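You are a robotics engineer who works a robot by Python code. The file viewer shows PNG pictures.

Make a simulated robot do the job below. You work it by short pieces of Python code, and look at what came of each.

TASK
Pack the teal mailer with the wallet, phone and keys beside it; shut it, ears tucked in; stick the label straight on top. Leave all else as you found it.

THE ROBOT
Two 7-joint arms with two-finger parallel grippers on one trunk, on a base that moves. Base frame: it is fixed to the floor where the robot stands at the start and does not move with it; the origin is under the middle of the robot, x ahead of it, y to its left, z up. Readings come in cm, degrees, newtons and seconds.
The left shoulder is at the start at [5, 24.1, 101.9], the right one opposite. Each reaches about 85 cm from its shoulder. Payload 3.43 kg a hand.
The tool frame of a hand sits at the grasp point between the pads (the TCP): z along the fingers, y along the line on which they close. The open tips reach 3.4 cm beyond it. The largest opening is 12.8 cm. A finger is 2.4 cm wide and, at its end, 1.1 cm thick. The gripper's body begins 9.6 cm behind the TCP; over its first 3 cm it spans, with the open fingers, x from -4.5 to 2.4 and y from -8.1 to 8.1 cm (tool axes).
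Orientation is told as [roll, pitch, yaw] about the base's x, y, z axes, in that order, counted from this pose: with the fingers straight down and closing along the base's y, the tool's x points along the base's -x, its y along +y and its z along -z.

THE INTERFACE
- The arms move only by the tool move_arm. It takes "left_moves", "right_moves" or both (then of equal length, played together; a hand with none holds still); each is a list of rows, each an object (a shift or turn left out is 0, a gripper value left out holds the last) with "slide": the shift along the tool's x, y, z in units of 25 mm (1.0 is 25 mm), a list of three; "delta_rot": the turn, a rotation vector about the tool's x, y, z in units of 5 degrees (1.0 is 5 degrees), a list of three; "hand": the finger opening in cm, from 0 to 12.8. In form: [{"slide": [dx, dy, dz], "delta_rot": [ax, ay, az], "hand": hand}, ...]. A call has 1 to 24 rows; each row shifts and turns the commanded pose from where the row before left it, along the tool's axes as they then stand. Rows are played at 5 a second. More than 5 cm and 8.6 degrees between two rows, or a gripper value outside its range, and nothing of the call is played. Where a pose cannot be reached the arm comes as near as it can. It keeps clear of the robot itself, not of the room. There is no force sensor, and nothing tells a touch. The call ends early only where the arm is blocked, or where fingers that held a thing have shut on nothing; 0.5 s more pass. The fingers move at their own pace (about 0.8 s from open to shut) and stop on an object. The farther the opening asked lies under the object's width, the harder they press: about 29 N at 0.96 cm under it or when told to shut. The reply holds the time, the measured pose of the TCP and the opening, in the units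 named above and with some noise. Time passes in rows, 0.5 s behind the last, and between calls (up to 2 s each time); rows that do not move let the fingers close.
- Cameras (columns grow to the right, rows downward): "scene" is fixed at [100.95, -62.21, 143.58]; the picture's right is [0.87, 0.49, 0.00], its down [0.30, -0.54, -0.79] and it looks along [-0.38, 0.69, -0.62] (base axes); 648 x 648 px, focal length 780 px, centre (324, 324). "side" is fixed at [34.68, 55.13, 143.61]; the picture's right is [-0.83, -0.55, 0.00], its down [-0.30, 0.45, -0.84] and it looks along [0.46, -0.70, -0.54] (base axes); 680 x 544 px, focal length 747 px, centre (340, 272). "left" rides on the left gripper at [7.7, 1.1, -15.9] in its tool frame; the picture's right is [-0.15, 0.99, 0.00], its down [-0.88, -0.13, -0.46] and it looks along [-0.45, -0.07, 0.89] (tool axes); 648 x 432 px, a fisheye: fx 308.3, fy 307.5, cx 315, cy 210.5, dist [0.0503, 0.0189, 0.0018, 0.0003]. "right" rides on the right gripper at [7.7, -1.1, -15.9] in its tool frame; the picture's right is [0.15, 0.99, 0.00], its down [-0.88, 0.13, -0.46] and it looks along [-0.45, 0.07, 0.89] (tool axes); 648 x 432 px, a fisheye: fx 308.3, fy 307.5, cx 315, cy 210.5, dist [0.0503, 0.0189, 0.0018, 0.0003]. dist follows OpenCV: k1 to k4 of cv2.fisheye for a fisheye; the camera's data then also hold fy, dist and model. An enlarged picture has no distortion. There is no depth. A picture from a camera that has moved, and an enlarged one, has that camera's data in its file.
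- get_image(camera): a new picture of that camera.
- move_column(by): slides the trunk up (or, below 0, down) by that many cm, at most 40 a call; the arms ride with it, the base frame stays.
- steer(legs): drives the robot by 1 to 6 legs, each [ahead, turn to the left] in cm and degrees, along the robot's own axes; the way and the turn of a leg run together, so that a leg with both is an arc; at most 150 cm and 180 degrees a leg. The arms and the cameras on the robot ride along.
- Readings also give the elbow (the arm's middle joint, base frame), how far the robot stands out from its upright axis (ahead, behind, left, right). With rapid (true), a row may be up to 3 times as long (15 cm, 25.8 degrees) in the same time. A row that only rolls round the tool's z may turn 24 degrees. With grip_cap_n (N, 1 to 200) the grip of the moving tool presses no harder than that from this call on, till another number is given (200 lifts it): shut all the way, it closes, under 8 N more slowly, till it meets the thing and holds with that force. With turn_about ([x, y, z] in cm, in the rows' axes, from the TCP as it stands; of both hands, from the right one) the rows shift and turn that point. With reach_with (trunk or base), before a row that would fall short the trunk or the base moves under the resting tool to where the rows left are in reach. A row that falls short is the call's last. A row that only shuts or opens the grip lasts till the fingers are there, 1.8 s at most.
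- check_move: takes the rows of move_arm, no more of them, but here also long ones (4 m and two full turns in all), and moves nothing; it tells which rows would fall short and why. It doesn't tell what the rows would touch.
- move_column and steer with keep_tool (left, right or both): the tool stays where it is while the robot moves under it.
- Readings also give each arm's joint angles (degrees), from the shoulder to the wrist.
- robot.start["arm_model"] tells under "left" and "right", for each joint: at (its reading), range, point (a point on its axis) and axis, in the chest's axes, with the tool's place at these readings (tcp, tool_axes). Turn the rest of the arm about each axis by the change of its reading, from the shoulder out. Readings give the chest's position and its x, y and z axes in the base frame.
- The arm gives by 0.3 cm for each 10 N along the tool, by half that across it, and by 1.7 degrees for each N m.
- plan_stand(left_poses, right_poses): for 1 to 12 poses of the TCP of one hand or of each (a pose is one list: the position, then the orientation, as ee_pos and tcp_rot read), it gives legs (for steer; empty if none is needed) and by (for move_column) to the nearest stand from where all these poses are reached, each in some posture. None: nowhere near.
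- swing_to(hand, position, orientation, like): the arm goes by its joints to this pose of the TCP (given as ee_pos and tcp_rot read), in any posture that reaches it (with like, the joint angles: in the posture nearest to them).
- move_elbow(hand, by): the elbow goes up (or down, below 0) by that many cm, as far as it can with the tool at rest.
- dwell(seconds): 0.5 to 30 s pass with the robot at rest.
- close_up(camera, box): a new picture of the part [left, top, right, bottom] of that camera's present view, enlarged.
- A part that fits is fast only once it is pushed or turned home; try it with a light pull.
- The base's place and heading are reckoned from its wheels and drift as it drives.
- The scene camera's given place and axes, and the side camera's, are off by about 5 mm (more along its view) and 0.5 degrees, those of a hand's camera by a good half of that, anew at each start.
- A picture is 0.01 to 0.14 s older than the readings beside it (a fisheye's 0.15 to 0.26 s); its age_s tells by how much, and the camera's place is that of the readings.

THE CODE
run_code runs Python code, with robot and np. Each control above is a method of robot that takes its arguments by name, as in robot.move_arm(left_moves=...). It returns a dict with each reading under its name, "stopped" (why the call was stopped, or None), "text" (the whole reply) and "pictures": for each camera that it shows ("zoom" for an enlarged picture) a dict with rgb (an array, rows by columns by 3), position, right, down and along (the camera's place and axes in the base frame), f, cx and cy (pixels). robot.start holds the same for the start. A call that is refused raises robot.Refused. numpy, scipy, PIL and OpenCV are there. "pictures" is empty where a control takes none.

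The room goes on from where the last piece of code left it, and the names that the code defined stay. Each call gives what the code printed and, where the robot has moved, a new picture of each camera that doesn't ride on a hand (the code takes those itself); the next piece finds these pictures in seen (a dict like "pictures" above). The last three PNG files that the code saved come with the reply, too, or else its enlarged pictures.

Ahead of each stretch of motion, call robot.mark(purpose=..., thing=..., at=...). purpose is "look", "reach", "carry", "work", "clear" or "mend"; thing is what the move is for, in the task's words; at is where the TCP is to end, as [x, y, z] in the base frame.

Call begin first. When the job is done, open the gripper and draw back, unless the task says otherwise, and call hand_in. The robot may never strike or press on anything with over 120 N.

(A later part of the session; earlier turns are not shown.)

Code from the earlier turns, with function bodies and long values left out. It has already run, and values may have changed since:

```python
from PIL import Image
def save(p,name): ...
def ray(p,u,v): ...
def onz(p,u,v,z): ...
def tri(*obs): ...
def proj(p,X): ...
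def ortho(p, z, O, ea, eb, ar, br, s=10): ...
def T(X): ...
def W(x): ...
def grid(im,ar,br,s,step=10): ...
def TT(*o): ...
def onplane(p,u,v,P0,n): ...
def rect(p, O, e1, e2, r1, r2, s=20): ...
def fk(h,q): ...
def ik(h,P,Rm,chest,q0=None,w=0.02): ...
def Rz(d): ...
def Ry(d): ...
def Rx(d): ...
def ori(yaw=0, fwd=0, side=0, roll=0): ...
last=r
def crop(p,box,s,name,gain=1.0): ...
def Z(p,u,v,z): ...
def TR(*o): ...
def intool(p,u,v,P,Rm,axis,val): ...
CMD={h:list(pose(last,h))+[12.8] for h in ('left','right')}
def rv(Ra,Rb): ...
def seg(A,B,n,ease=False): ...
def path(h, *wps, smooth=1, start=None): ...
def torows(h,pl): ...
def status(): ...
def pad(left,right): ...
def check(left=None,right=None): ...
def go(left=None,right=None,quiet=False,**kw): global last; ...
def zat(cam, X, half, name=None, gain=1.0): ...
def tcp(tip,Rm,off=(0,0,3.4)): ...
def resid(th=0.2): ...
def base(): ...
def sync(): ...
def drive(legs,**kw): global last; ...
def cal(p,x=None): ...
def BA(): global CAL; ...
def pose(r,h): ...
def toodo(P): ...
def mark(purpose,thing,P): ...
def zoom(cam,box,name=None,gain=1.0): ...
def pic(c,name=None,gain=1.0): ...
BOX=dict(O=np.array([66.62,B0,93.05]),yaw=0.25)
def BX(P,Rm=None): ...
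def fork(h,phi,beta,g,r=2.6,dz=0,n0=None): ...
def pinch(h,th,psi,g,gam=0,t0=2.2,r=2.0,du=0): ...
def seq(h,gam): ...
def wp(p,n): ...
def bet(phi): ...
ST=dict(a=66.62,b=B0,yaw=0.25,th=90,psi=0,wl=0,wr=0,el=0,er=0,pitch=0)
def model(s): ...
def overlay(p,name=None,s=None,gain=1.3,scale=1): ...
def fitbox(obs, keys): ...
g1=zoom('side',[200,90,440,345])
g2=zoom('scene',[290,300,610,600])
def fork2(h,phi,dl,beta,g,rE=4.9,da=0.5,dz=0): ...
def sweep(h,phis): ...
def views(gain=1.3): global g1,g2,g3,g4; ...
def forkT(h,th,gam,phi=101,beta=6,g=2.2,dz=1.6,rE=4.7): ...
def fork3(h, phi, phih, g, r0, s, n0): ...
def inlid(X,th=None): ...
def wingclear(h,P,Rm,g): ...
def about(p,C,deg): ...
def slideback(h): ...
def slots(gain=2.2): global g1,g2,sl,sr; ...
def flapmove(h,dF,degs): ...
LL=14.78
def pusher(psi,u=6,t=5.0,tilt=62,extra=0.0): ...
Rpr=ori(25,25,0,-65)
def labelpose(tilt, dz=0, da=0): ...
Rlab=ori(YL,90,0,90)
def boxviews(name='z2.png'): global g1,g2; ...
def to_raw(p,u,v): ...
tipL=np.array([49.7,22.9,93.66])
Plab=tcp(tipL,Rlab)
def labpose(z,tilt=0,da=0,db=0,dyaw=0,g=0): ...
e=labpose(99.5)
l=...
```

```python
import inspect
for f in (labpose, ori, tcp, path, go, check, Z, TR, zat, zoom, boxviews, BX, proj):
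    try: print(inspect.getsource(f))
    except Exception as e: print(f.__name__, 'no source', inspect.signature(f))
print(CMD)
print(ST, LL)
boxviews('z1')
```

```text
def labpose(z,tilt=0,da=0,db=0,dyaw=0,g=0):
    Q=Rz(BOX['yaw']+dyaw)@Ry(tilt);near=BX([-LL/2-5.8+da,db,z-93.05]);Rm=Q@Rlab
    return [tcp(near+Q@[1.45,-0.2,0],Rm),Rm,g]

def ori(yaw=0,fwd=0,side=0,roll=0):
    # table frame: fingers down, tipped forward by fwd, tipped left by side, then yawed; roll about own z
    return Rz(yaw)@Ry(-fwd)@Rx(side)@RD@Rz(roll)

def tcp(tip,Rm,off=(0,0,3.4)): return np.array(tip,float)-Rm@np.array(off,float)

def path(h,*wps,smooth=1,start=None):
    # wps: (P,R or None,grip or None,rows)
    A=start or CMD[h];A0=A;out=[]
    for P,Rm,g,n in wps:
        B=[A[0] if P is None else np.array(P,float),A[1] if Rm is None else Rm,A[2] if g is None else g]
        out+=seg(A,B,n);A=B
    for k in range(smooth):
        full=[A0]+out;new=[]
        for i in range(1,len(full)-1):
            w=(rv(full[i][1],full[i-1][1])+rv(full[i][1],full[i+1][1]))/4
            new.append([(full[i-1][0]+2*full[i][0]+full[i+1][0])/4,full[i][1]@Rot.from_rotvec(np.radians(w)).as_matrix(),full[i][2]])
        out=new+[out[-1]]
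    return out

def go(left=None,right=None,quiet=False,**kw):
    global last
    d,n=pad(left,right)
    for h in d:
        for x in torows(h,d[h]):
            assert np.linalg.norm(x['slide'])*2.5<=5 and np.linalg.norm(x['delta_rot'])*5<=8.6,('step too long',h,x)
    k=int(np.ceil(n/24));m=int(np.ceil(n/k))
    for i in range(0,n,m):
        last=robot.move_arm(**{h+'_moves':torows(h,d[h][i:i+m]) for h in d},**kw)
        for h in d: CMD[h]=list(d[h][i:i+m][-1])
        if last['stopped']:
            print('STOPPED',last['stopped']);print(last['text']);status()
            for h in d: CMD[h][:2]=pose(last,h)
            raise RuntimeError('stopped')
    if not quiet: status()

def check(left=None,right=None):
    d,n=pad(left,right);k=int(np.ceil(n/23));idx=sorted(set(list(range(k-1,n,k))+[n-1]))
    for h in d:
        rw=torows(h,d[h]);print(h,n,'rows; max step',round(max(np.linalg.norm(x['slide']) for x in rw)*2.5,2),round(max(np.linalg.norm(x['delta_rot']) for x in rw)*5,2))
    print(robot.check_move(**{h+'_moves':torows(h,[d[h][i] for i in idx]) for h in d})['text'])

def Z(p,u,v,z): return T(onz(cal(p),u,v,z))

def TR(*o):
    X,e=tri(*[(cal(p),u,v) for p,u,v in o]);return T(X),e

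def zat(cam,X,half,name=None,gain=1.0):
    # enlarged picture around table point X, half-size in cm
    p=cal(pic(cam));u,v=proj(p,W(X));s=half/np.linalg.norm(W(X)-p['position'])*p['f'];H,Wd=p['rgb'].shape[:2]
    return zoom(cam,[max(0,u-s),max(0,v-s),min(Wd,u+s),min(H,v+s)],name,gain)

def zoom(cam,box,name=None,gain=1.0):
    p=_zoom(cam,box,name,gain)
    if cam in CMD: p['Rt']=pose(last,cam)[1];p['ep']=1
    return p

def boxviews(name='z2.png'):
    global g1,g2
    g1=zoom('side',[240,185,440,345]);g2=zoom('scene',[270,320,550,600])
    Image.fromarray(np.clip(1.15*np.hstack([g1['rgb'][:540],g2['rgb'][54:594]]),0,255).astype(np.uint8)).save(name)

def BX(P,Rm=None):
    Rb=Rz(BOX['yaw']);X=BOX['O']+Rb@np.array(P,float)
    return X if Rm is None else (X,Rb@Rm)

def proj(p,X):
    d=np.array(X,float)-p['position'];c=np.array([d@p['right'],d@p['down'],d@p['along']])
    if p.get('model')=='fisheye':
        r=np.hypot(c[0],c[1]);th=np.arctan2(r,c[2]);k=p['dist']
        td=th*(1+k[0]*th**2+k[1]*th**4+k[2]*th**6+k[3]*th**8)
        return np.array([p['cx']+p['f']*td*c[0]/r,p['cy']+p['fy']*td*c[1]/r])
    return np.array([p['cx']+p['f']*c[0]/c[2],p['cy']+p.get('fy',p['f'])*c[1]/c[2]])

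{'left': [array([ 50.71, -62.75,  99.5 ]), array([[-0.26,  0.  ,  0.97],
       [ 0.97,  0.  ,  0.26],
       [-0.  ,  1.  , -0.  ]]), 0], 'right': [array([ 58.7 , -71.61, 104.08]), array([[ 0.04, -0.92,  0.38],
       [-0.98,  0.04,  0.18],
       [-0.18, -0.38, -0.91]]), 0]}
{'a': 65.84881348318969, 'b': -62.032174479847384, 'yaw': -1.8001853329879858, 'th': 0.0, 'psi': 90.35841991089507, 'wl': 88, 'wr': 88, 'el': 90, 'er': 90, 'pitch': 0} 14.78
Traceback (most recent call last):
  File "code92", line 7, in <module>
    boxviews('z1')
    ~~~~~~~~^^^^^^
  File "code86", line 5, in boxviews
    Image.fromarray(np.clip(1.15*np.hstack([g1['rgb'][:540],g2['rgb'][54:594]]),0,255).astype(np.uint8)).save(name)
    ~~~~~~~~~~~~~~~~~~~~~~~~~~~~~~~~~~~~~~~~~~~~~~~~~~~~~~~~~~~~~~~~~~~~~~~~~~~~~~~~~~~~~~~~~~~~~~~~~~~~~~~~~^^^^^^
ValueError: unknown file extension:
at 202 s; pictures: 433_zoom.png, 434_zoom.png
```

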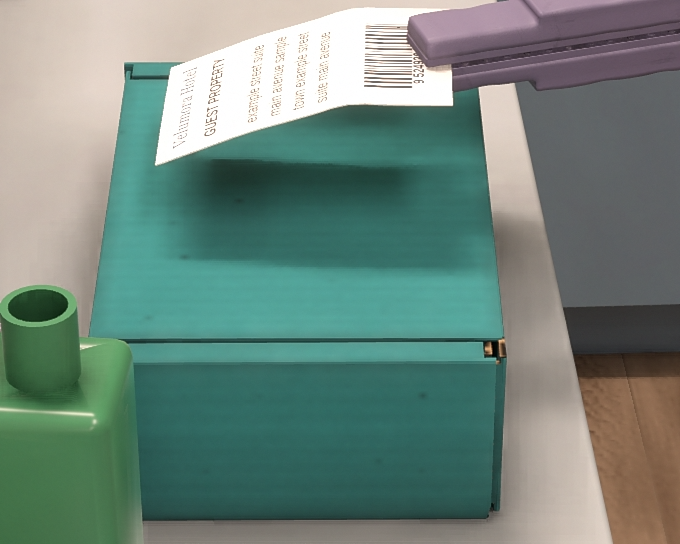

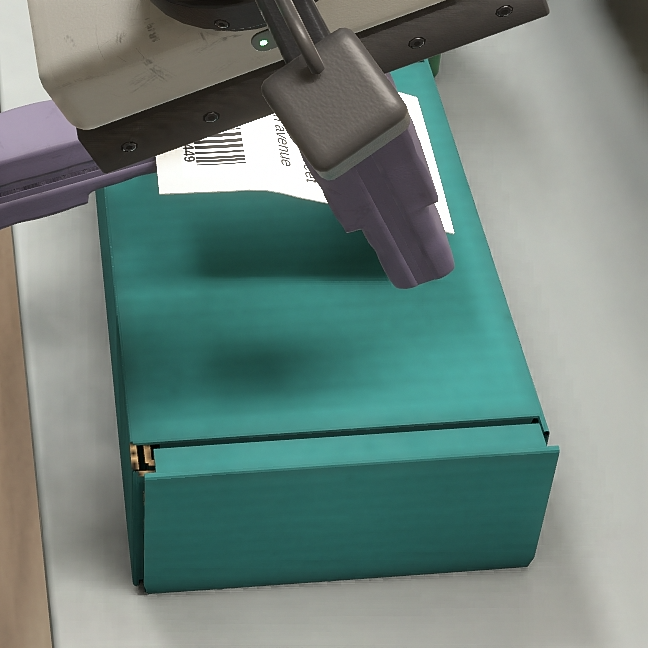

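```python
FL,e=TR((g1,155.5,165),(g2,417,97));print('far-left',FL,e)
FR,e=TR((g1,171,67),(g2,454,233));print('far-right',FR,e)
print('yaw far edge',np.degrees(np.arctan2(-(FL-FR)[0],(FL-FR)[1])),np.linalg.norm(FL-FR))
K,e=TR((g1,353,8),(g2,268,191));print('kink right',K,e)
for z in (99.0,99.25,99.5):
    NL=Z(g1,453,105,z);KL=Z(g1,349,105,z);NR=Z(g2,160,194,z);KR=Z(g2,268,191,z)
    print(z,NL,KL,NR,KR,np.linalg.norm(NL-NR))
# lid corners
for n,o in dict(FLc=((g1,502,338),(g2,0,0)),).items(): print(n,Z(g1,502,338,93.15))
print('lid hinge-left',Z(g1,90,338,93.15),'hinge-right',Z(g2,539,418,93.15),Z(g1,126,78,93.15),'front-right',Z(g2,131,442,93.15))
print(BOX, BX([-LL/2,0,0]))
print(last['text'])
m2=pic('left','z2.png');m1=pic('right','z3.png')
```

```text
far-left [ 63.85 -58.48  96.54] [0.0, 0.0]
far-right [ 63.38 -66.1   96.61] [0.03, 0.03]
yaw far edge -3.4948236605334286 7.640690135897061
kink right [ 56.27 -65.74  99.23] [0.06, 0.06]
99.0 [ 52.87 -58.1   99.  ] [ 56.67 -58.27  99.  ] [ 52.51 -65.2   99.  ] [ 56.39 -65.51  99.  ] 7.107589635990307
99.25 [ 52.91 -57.64  99.25] [ 56.68 -57.81  99.25] [ 52.47 -65.45  99.25] [ 56.33 -65.75  99.25] 7.819529246047325
99.5 [ 52.95 -57.18  99.5 ] [ 56.7  -57.35  99.5 ] [ 52.43 -65.7   99.5 ] [ 56.27 -66.    99.5 ] 8.53162925284605
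FLc [ 51.5  -51.46  93.15]
lid hinge-left [ 66.18 -52.11  93.15] hinge-right [ 65.26 -72.13  93.15] [ 65.55 -71.82  93.15] front-right [ 50.71 -71.46  93.15]
{'O': array([ 65.73, -62.03,  93.05]), 'yaw': -1.8001853329879858} [ 58.34 -61.8   93.05]
t: 202.1
left_ee_pos: [78.67, -19.16, 99.25]
left_tcp_rot: [89.9, -0.1, -38.9]
left_gripper_width: 0.08
left_joint angles: [57.9, -12.1, -90.6, 70.5, -30.9, -98.7, 4.5]
left_elbow: [42.47, -16.62, 102.56]
right_ee_pos: [90.62, -21.49, 104.06]
right_tcp_rot: [-23.0, -10.2, 127.7]
right_gripper_width: 0.03
right_joint angles: [97.0, 30.1, -89.2, 68.5, 87.6, -72.0, -50.1]
right_elbow: [76.03, -58.13, 121.77]
left joints allow a turn about the tool's z of: [140.0, -160.0]
trunk travel left (down, up): [-35.7, 4.4]
robot x, y, heading: [27.52, -47.17, 36.4]
stands out: [68.6, 28.0, 30.1, 44.2]
chest position: [27.35, -47.14, 118.61]
chest axes: [[0.8064, 0.5914, 0.0], [-0.5914, 0.8064, -0.0001], [0.0, 0.0001, 1.0]]
at 202 s; pictures: z2.png, z3.png
```

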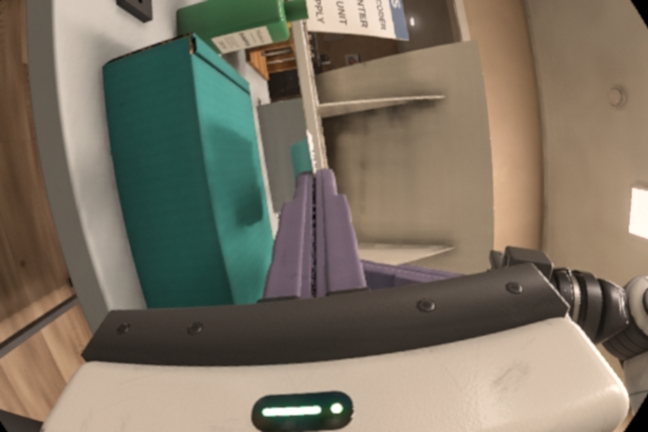

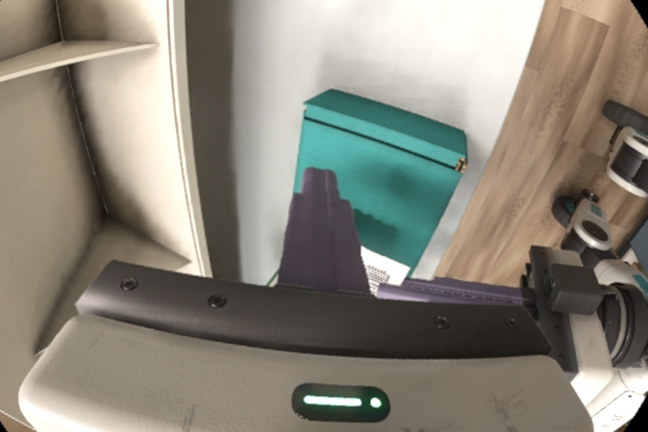

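```python
Lp=path('left',wp(labpose(96.1,1,0.55,0,1.1),4),wp(labpose(95.0,8,0.1,0,1.1),4))
tackP=BX([-LL/2+3.6,0,0])
Rp=path('right',(tcp([61.0,-66.5,99.5],Rpr),Rpr,0,4),(tcp([tackP[0],tackP[1],95.0],Rpr),Rpr,0,4))
check(Lp,Rp);print(tackP)
```

```text
left 8 rows; max step 0.85 1.75
right 8 rows; max step 1.62 0.0
every row is in reach
[ 61.94 -61.91  93.05]
at 202 s; pictures: scene, side
```

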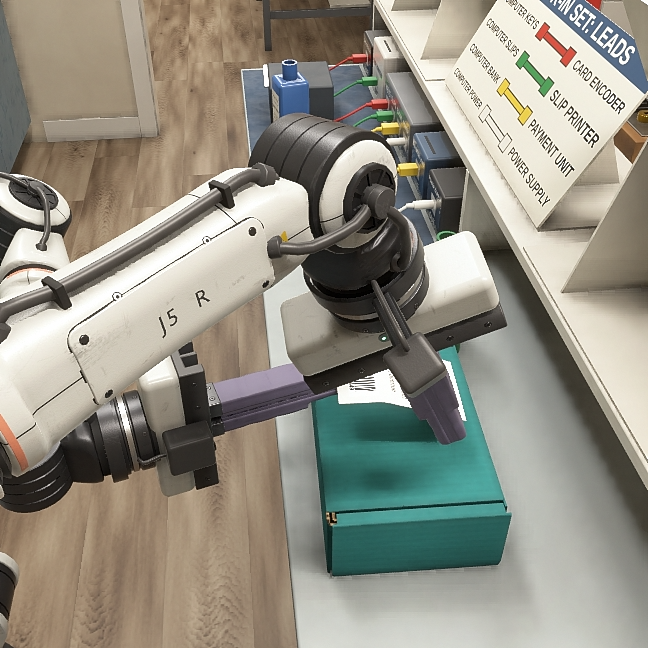

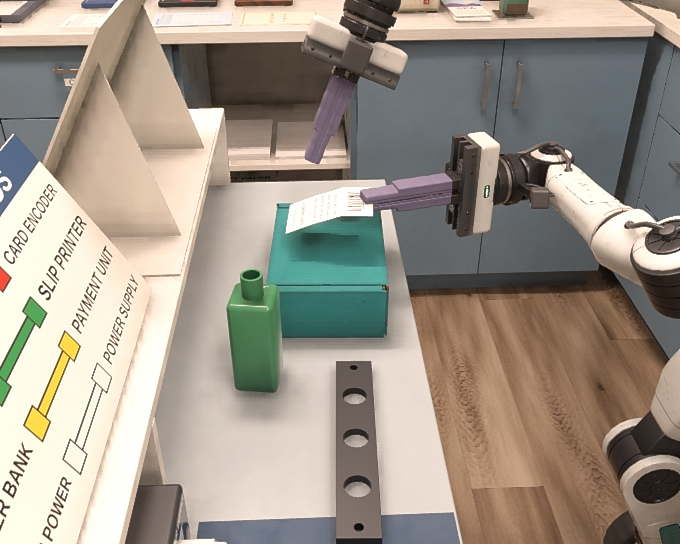

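```python
mark('carry','label',Lp[-1][0])
go(Lp,Rp)
boxviews('z1.png')
Image.fromarray(g1['rgb']).save('z2.png');Image.fromarray(g2['rgb']).save('z3.png')
```

```text
left at [ 50.79 -62.6   95.13] err [-0.06  0.19 -0.12] rot err [-0.17  0.1   0.08] w 0.08 q [ 56. -13. -89.  67. -26. -96.   4.] elbow [ 24. -39. 102.]
right at [ 60.84 -62.52  97.95] err [ 0.2  -0.   -0.13] rot err [-0.09 -0.09 -0.09] w 0.03 q [ 91.  15. -90.  57.  82. -67. -46.] elbow [ 30. -84. 119.]
t 204.2 chest [ -5.4  -54.24 118.69]
at 204 s; pictures: scene, side, z1.png, z2.png, z3.png
```

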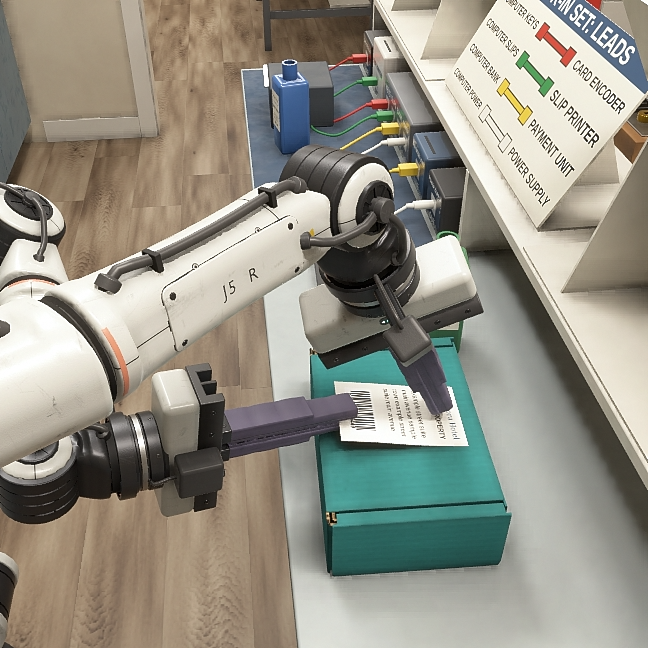

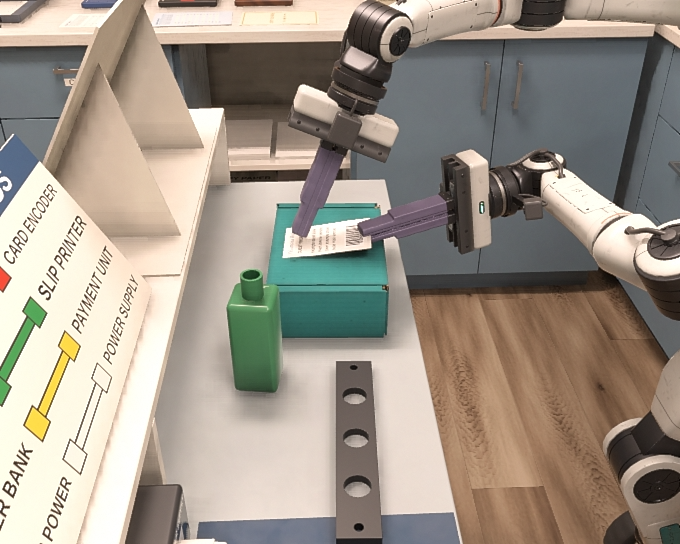

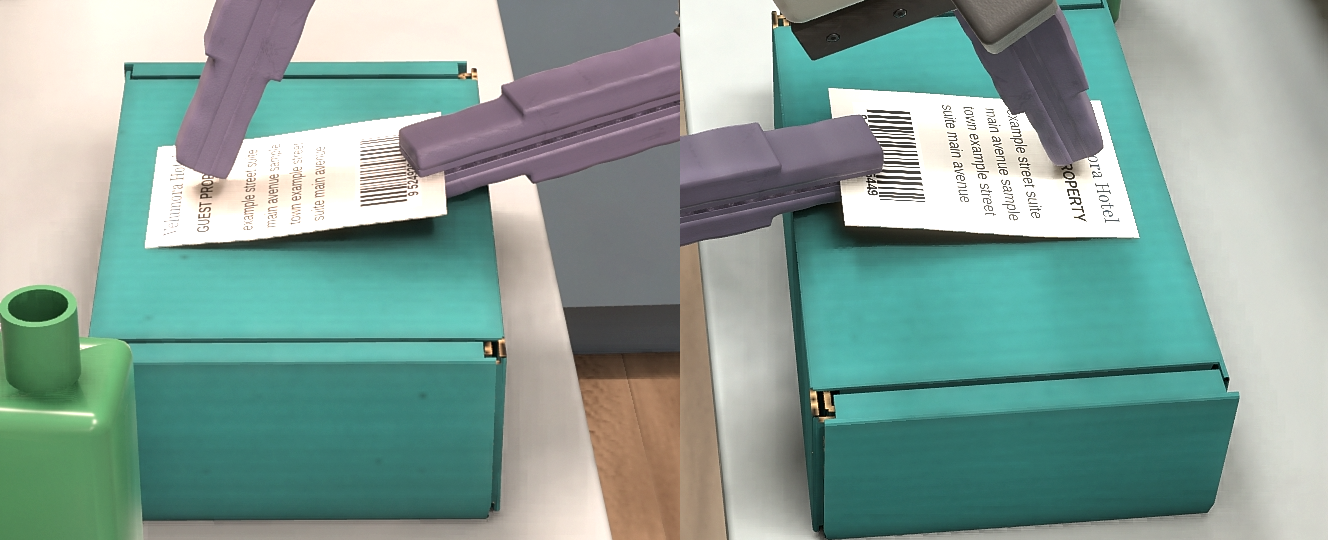

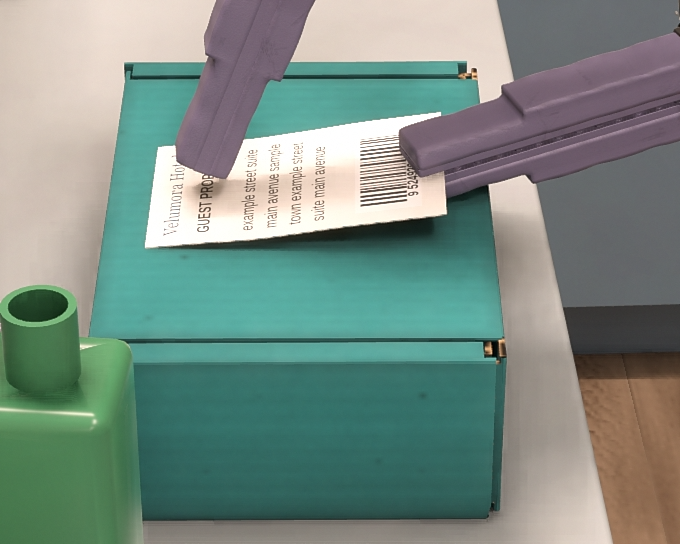

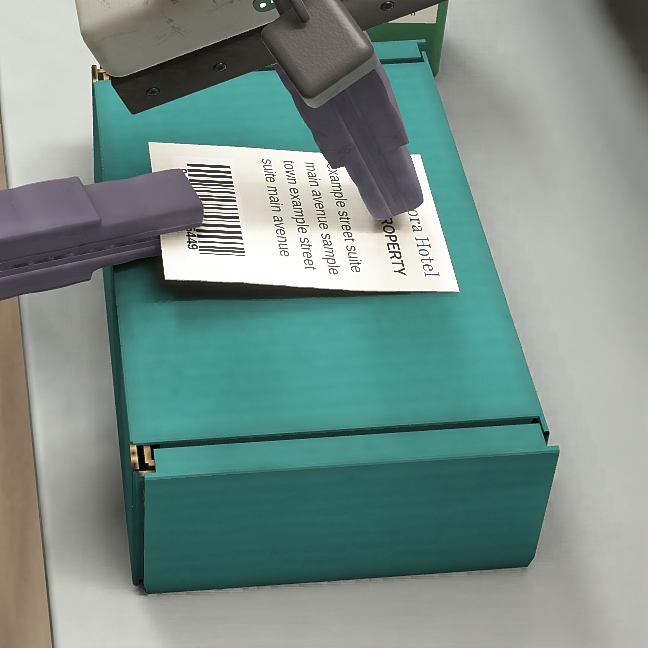

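```python
def quad(o):
    Q=[TR((g1,*a),(g2,*b)) for a,b in o]
    for q in Q: print(q)
    NL,NR,FL,FR=[q[0] for q in Q]
    d=(FL-NL)+(FR-NR);w=(NL-NR)+(FL-FR)
    print('centre',(NL+NR+FL+FR)/4,'yaw',np.degrees(np.arctan2(d[1],d[0])),np.degrees(np.arctan2(-w[0],w[1])),'size',np.linalg.norm(d)/2,np.linalg.norm(w)/2)
quad([((446.5,214),(148.5,142.5)),((440.5,112.5),(165,280)),((145,247.5),(421,155)),((158.5,147),(459,291))])
quad([((502,338),(93,81)),((478,80),(131,442)),((90,338),(426,62)),((126,79),(539,418))])
```

```text
(array([ 53.06, -57.75,  94.57]), [0.01, 0.01])
(array([ 52.72, -65.4 ,  94.69]), [0.01, 0.01])
(array([ 64.4 , -58.27,  93.09]), [0.01, 0.01])
(array([ 64.03, -65.87,  93.13]), [0.02, 0.02])
centre [ 58.55 -61.82  93.87] yaw -2.5179664220497893 -2.6635536751465114 size 11.435879255055998 7.630272043540661
(array([ 51.43, -51.8 ,  92.92]), [0.04, 0.04])
(array([ 50.71, -71.31,  92.96]), [0.01, 0.01])
(array([ 66.16, -52.35,  92.98]), [0.04, 0.04])
(array([ 65.45, -71.98,  92.98]), [0.12, 0.12])
centre [ 58.44 -61.86  92.96] yaw -2.3625479348524867 -2.092607619802558 size 14.749910028946836 19.583945198958954
at 204 s; pictures: none, as the robot has not moved
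```

```python
Rp=path('right',(tcp([62.7,-61.4,94.0],Rpr),Rpr,0,2),(tcp([62.75,-61.35,93.35],Rpr),Rpr,0,3),(None,None,None,2))
mark('work','label',Rp[-1][0])
go(None,Rp)
boxviews('z1.png')
z2=zat('side',[61.5,-62,93.2],5,'z2.png');z3=zat('scene',[61.5,-62,93.2],5,'z3.png')
```

```text
left at [ 50.81 -62.58  95.17] err [-0.03  0.21 -0.08] rot err [-0.07  0.13 -0.02] w 0.08 q [ 56. -13. -89.  67. -26. -96.   3.] elbow [ 24. -39. 102.]
right at [ 61.43 -62.02  96.87] err [-0.01 -0.07  0.44] rot err [-0.09 -0.09 -0.09] w 0.03 q [ 90.  13. -92.  53.  84. -65. -48.] elbow [ 30. -83. 119.]
t 205.6 chest [ -5.48 -54.25 118.6 ]
at 206 s; pictures: scene, side, z1.png, z2.png, z3.png
```

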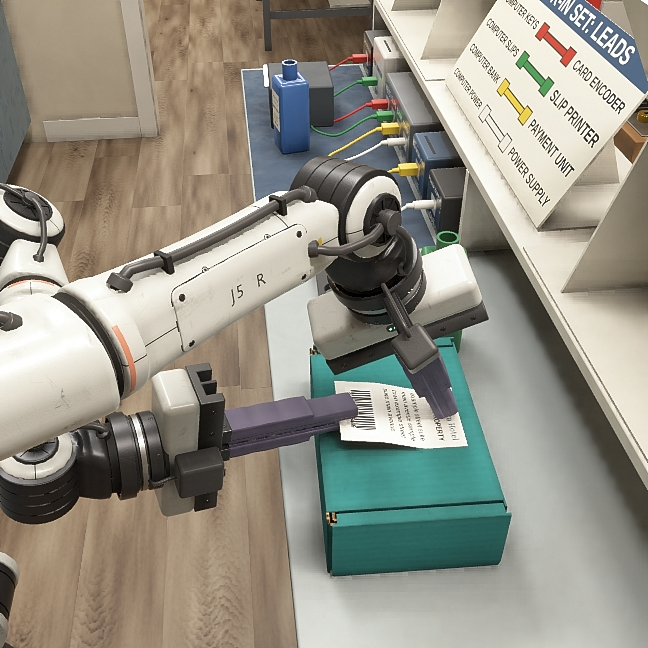

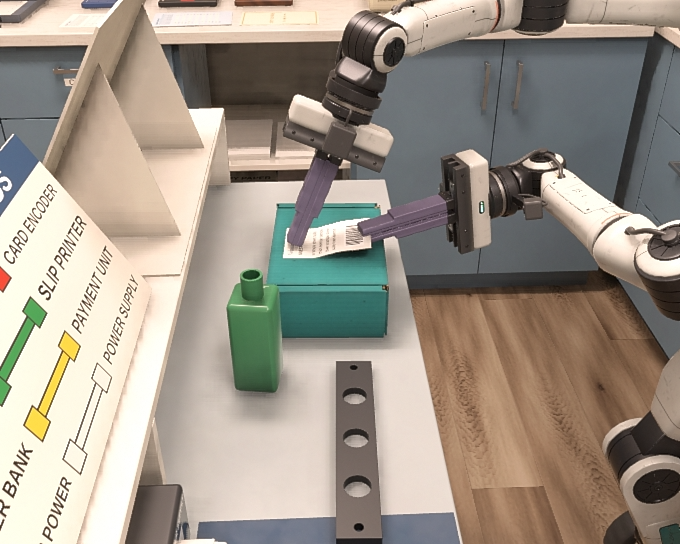

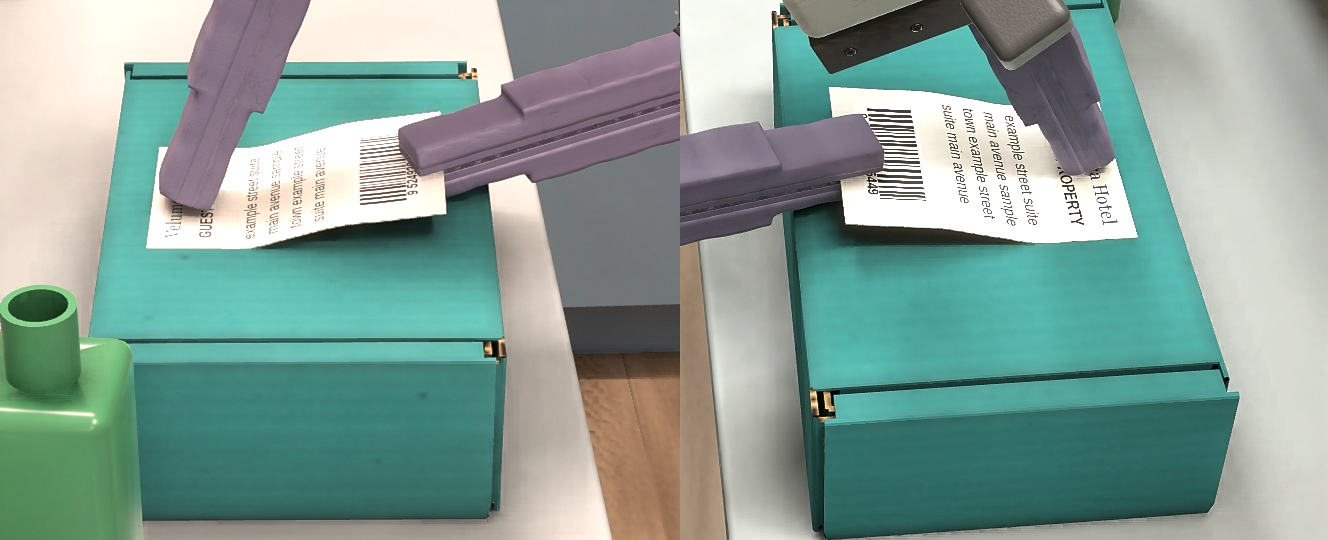

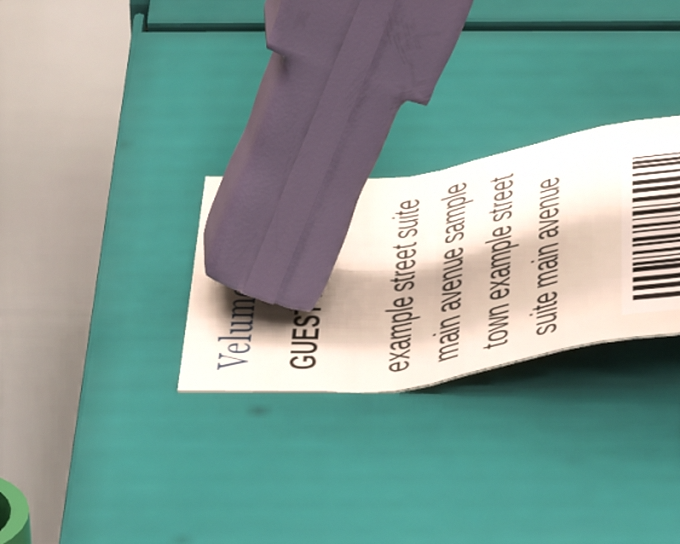

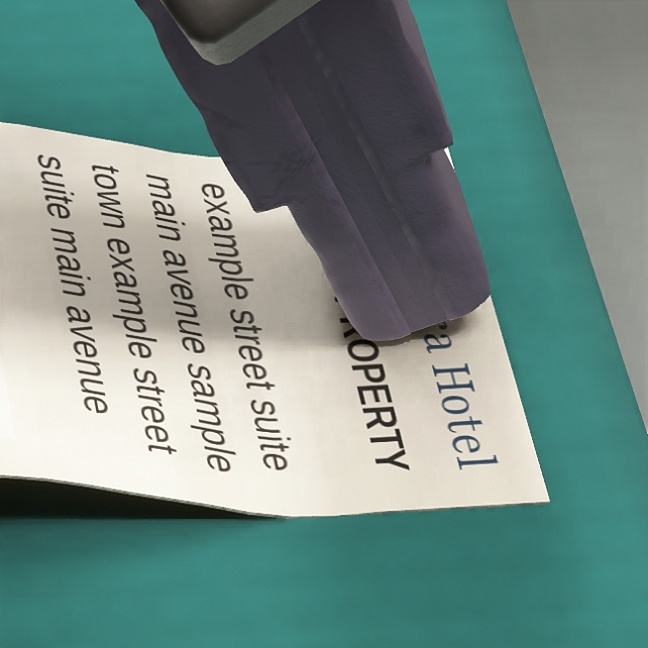

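```python
P0,R0,_=CMD['left'];zt=R0[:,2]
R1=Rz(-12)@R0
Lp=path('left',(P0+[0.03,0,0.08],None,1.4,1),(P0+[0.08,0,0.55],None,1.4,2),smooth=0)
for r in Lp: r[2]=1.4
Lp+=path('left',(P0+[0,0,0.55]-2.5*zt,None,1.4,3),(P0+[0,0,0.9]-6*zt,None,2.5,2),([42.0,-50,101],R1,6,6),start=Lp[-1])
check(Lp,None)
```

```text
left 14 rows; max step 2.56 2.0
every row is in reach
at 206 s; pictures: scene, side
```

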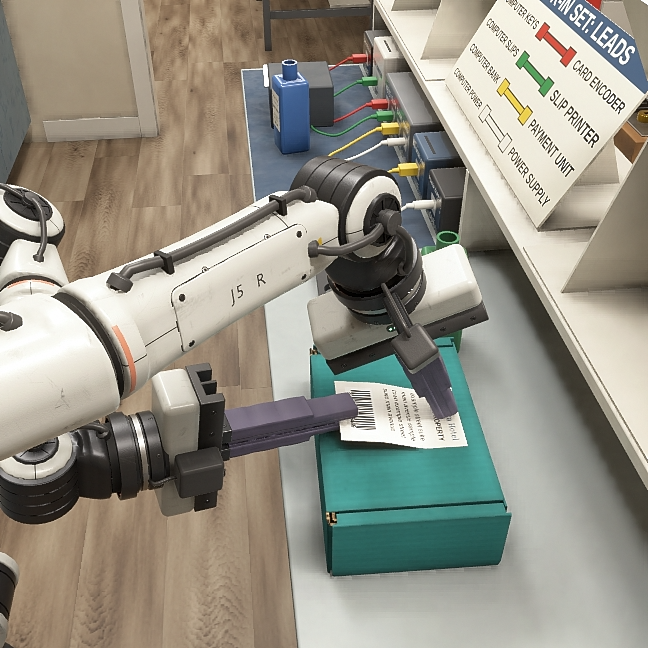

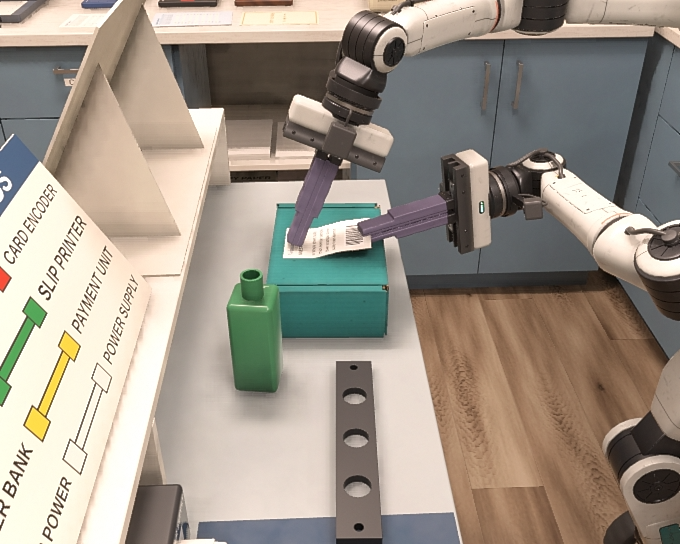

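```python
mark('clear','label',Lp[6][0])
go(Lp[:7],None)
boxviews('z1.png')
```

```text
left at [ 46.86 -63.85  96.48] err [ 0.05  0.13 -0.06] rot err [-0.04  0.03 -0.03] w 2.54 q [  56.  -14.  -92.   73.  -25. -104.    3.] elbow [ 24. -40. 103.]
right at [ 61.45 -62.02  96.87] err [-0.   -0.06  0.44] rot err [-0.18 -0.19 -0.01] w 0.03 q [ 90.  13. -92.  53.  84. -65. -48.] elbow [ 30. -83. 119.]
t 208.7 chest [ -5.5  -54.25 118.6 ]
at 209 s; pictures: scene, side, z1.png
```

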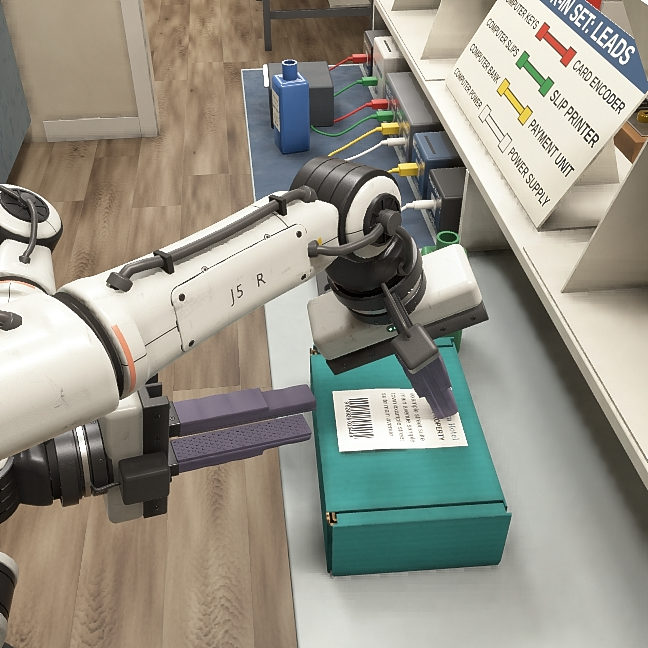

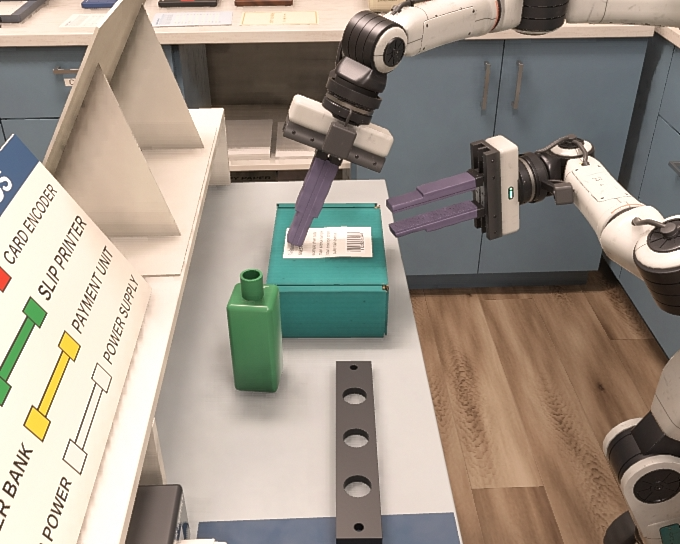

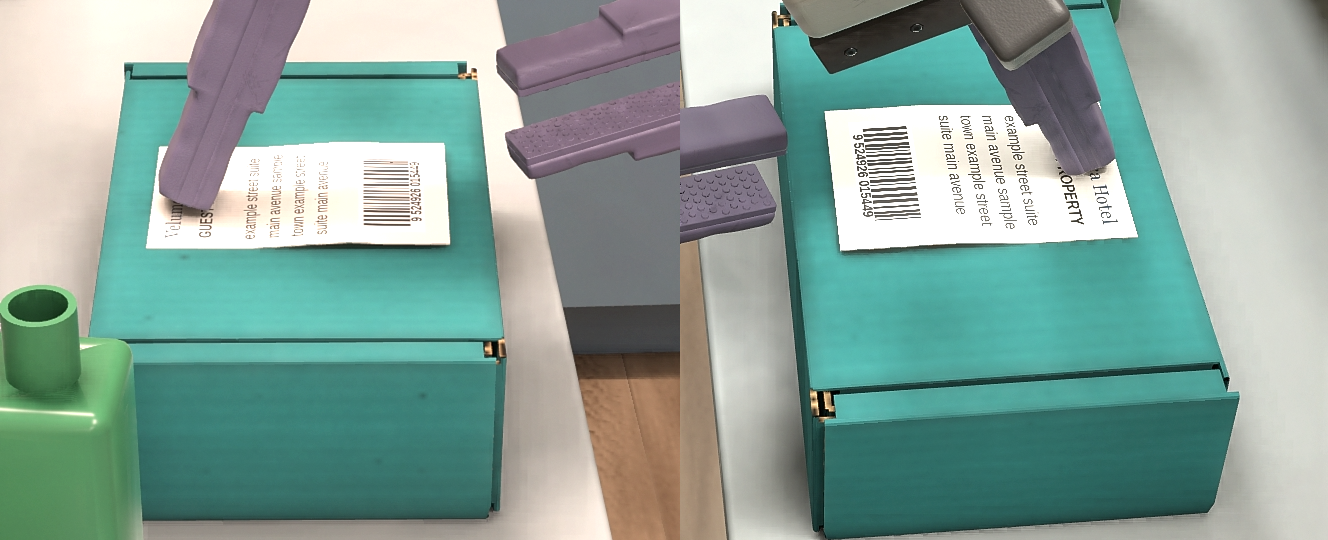

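```python
def dab(a0,b0,a1,b1,start=None):
    o=path('right',(tcp([a0-0.2,b0,94.6],Rpr),Rpr,0,2),(tcp([a1+0.3,b1,94.7],Rpr),Rpr,0,2),(tcp([a1,b1,93.9],Rpr),Rpr,0,1),(tcp([a1,b1,93.38],Rpr),Rpr,0,2),start=start)
    return o+[o[-1]]*3
Ra=dab(62.75,-61.35,58.9,-61.2);Rb_=dab(58.9,-61.2,55.05,-61.05,start=Ra[-1])
check(Lp[7:],Ra+Rb_)
mark('work','label',Ra[-1][0])
go(Lp[7:],Ra)
boxviews('z1.png')
mark('work','label',Rb_[-1][0])
go(None,Rb_)
boxviews('z2.png')
```

```text
left 20 rows; max step 2.56 2.0
right 20 rows; max step 1.34 0.0
every row is in reach
left at [ 42.11 -49.82 101.07] err [0.11 0.18 0.07] rot err [-0.14  0.14 -0.02] w 6.05 q [  60.   20.  -93.  122.  -24. -106.   -3.] elbow [ 25. -21. 103.]
right at [ 57.69 -61.77  96.77] err [0.09 0.04 0.31] rot err [ 0.02 -0.28 -0.03] w 0.03 q [ 91.  20. -93.  69.  80. -65. -38.] elbow [ 30. -86. 119.]
t 211.0 chest [ -5.48 -54.23 118.56]
left at [ 42.15 -49.84 101.09] err [0.15 0.16 0.09] rot err [-0.14  0.14 -0.02] w 6.05 q [  61.   20.  -94.  122.  -23. -106.   -3.] elbow [ 25. -21. 104.]
right at [ 53.96 -61.74  96.87] err [ 0.21 -0.08  0.41] rot err [-0.16 -0.69  0.  ] w 0.03 q [ 92.  24. -95.  81.  78. -66. -29.] elbow [ 29. -89. 119.]
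t 213.1 chest [ -5.46 -54.09 118.52]
at 213 s; pictures: scene, side, z1.png, z2.png
```

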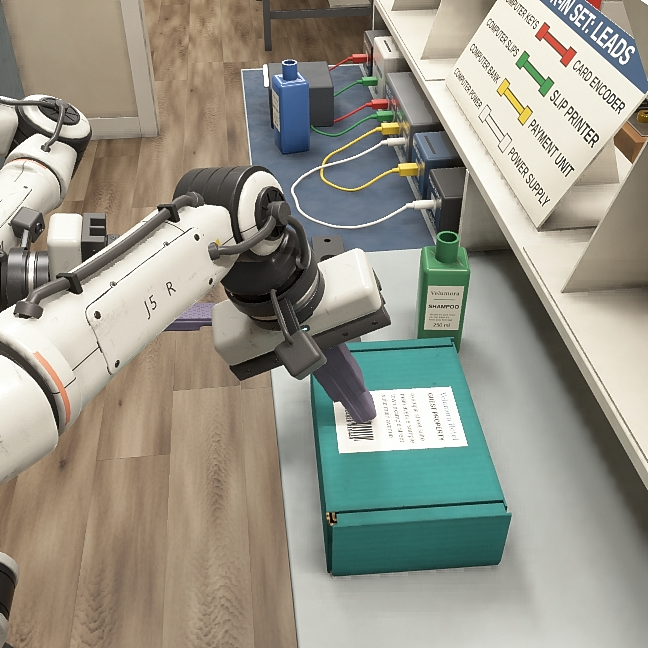

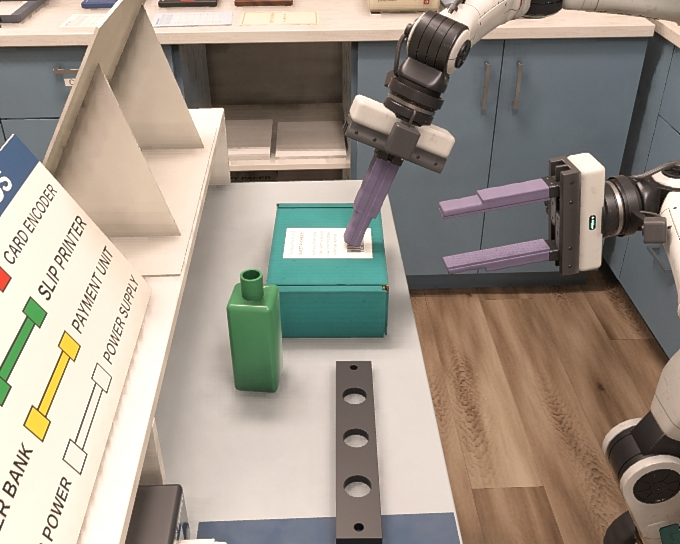

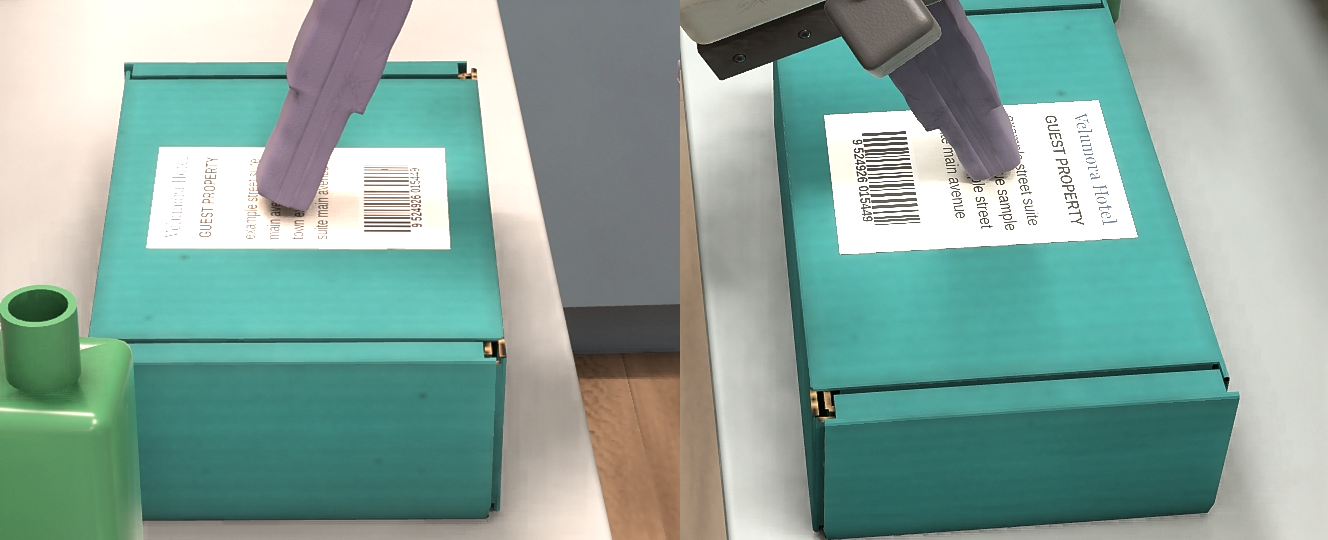

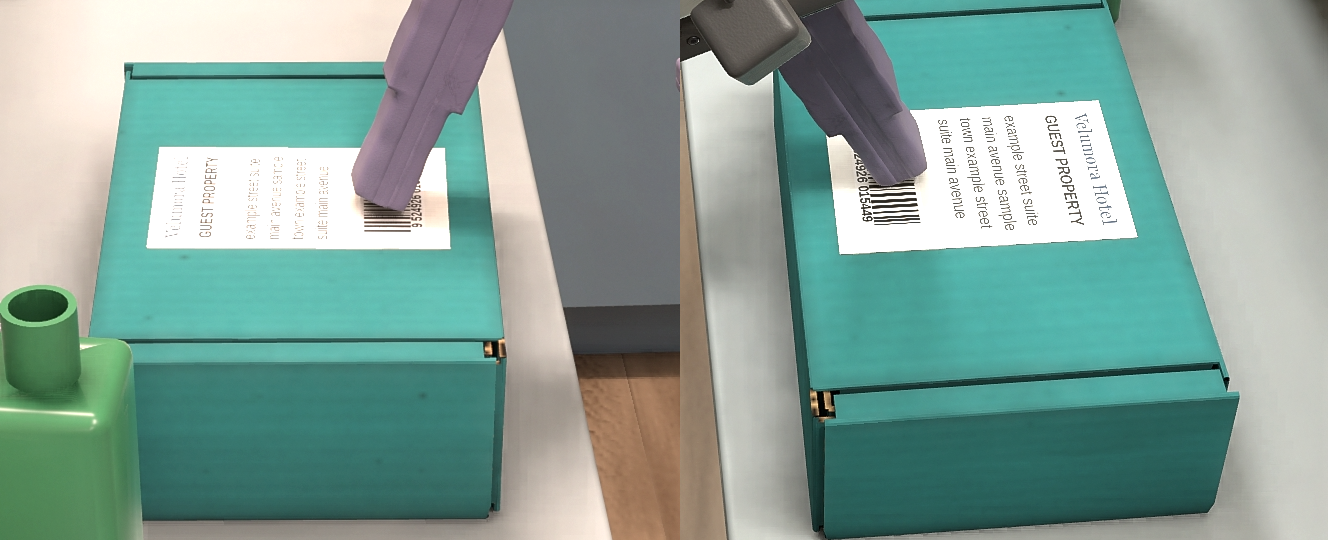

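```python
P0=CMD['right'][0]
Rp=path('right',(P0+[-0.6,-0.3,2.5],None,0,2),([44.5,-71,106],None,6,6))
check(None,Rp)
mark('clear','label',Rp[-1][0])
go(None,Rp)
boxviews('z1.png')
m1=zat('right',[56,-62,91],13,'z2.png',1.2)
m2=pic('left','z3.png')
```

```text
right 8 rows; max step 2.39 0.0
every row is in reach
left at [ 42.11 -49.94 100.99] err [ 0.11  0.06 -0.01] rot err [-0.14  0.14 -0.02] w 6.05 q [  61.   20.  -94.  122.  -23. -106.   -3.] elbow [ 25. -21. 104.]
right at [ 44.58 -71.   105.86] err [ 0.08  0.   -0.14] rot err [ 0.01 -0.09 -0.09] w 5.95 q [103.  47. -90. 108.  86. -76. -27.] elbow [  22. -100.  123.]
t 215.2 chest [ -5.4  -54.07 118.47]
at 215 s; pictures: scene, side, z1.png, z2.png, z3.png
```

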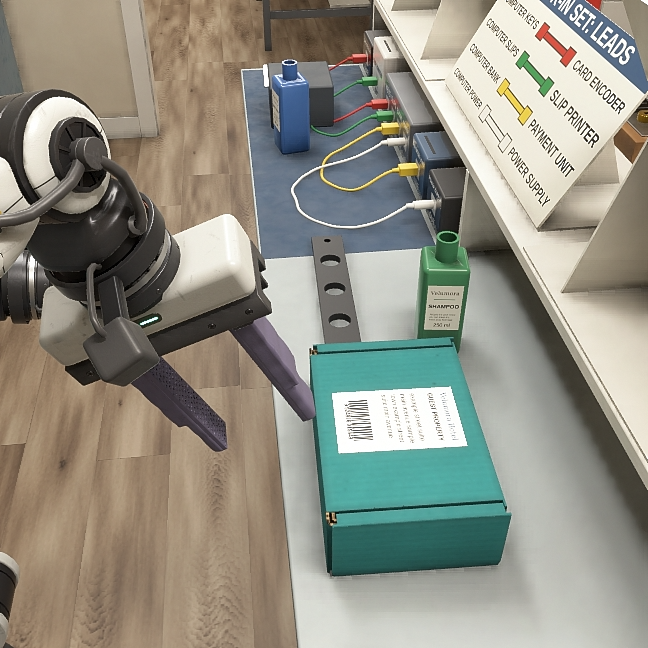

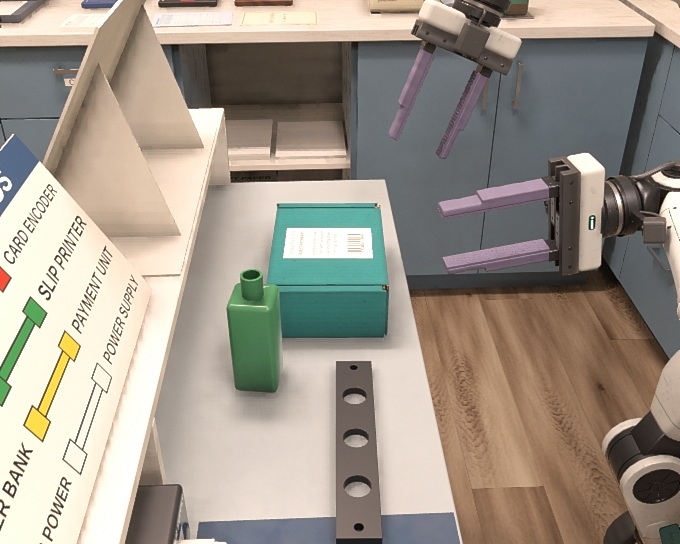

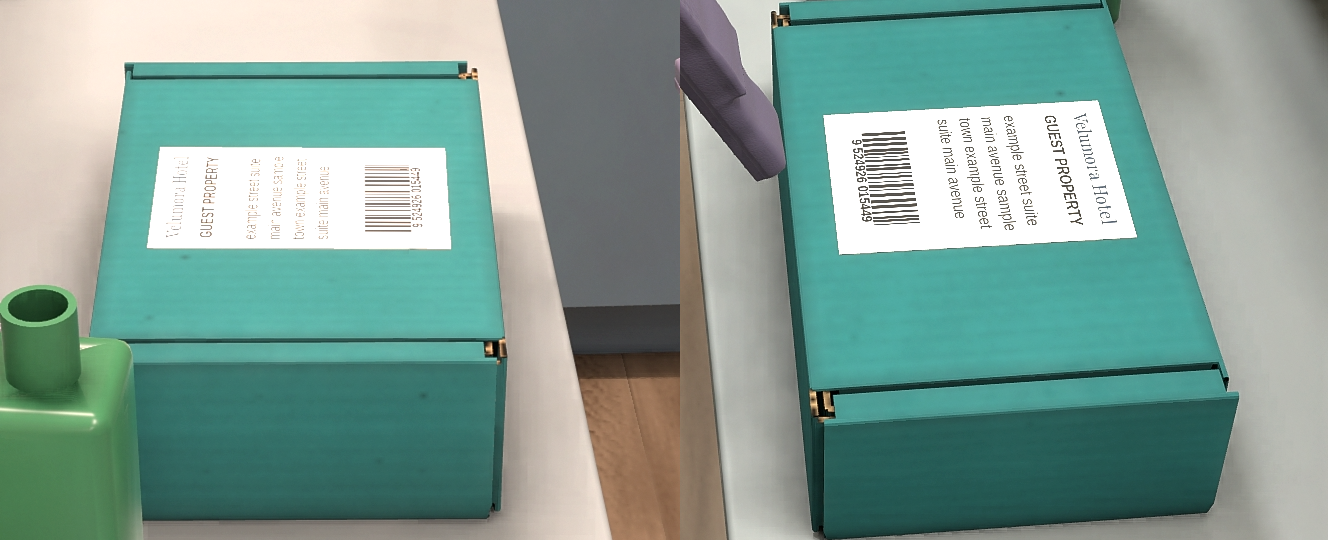

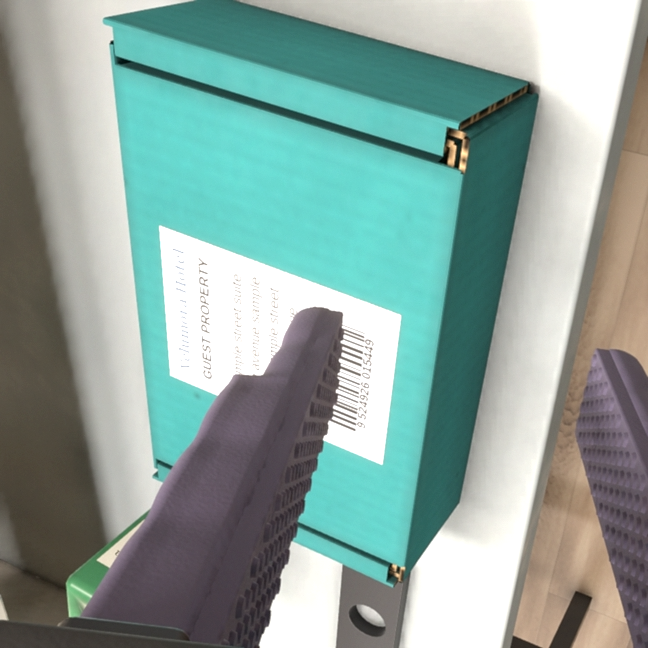

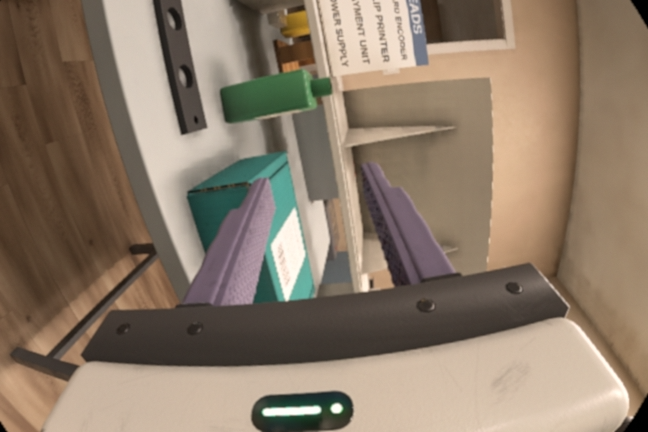

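```python
quad([((451,249),(143.5,168.5)),((445,148),(159,308)),((147.5,248),(418.5,154.5)),((160,147.5),(456.5,291.5))])
quad([((502,338),(93,81)),((478,80),(131,442)),((90,338),(426,62)),((126,79),(539,418))])
s0=robot.start['pictures']
Image.fromarray(np.hstack([s0['scene']['rgb'],seen['scene']['rgb']])).save('z1.png')
Image.fromarray(np.hstack([s0['side']['rgb'],seen['side']['rgb']])).save('z2.png')
```

```text
(array([ 52.87, -57.68,  93.07]), [0.01, 0.01])
(array([ 52.52, -65.33,  93.09]), [0.01, 0.01])
(array([ 64.31, -58.23,  93.09]), [0.01, 0.01])
(array([ 63.95, -65.86,  93.11]), [0.03, 0.03])
centre [ 58.41 -61.78  93.09] yaw -2.699430838041957 -2.625986287236829 size 11.448078578207287 7.646497024686242
(array([ 51.43, -51.8 ,  92.92]), [0.04, 0.04])
(array([ 50.71, -71.31,  92.96]), [0.01, 0.01])
(array([ 66.16, -52.35,  92.98]), [0.04, 0.04])
(array([ 65.45, -71.98,  92.98]), [0.12, 0.12])
centre [ 58.44 -61.86  92.96] yaw -2.3625479348524867 -2.092607619802558 size 14.749910028946836 19.583945198958954
at 215 s; pictures: z1.png, z2.png
```

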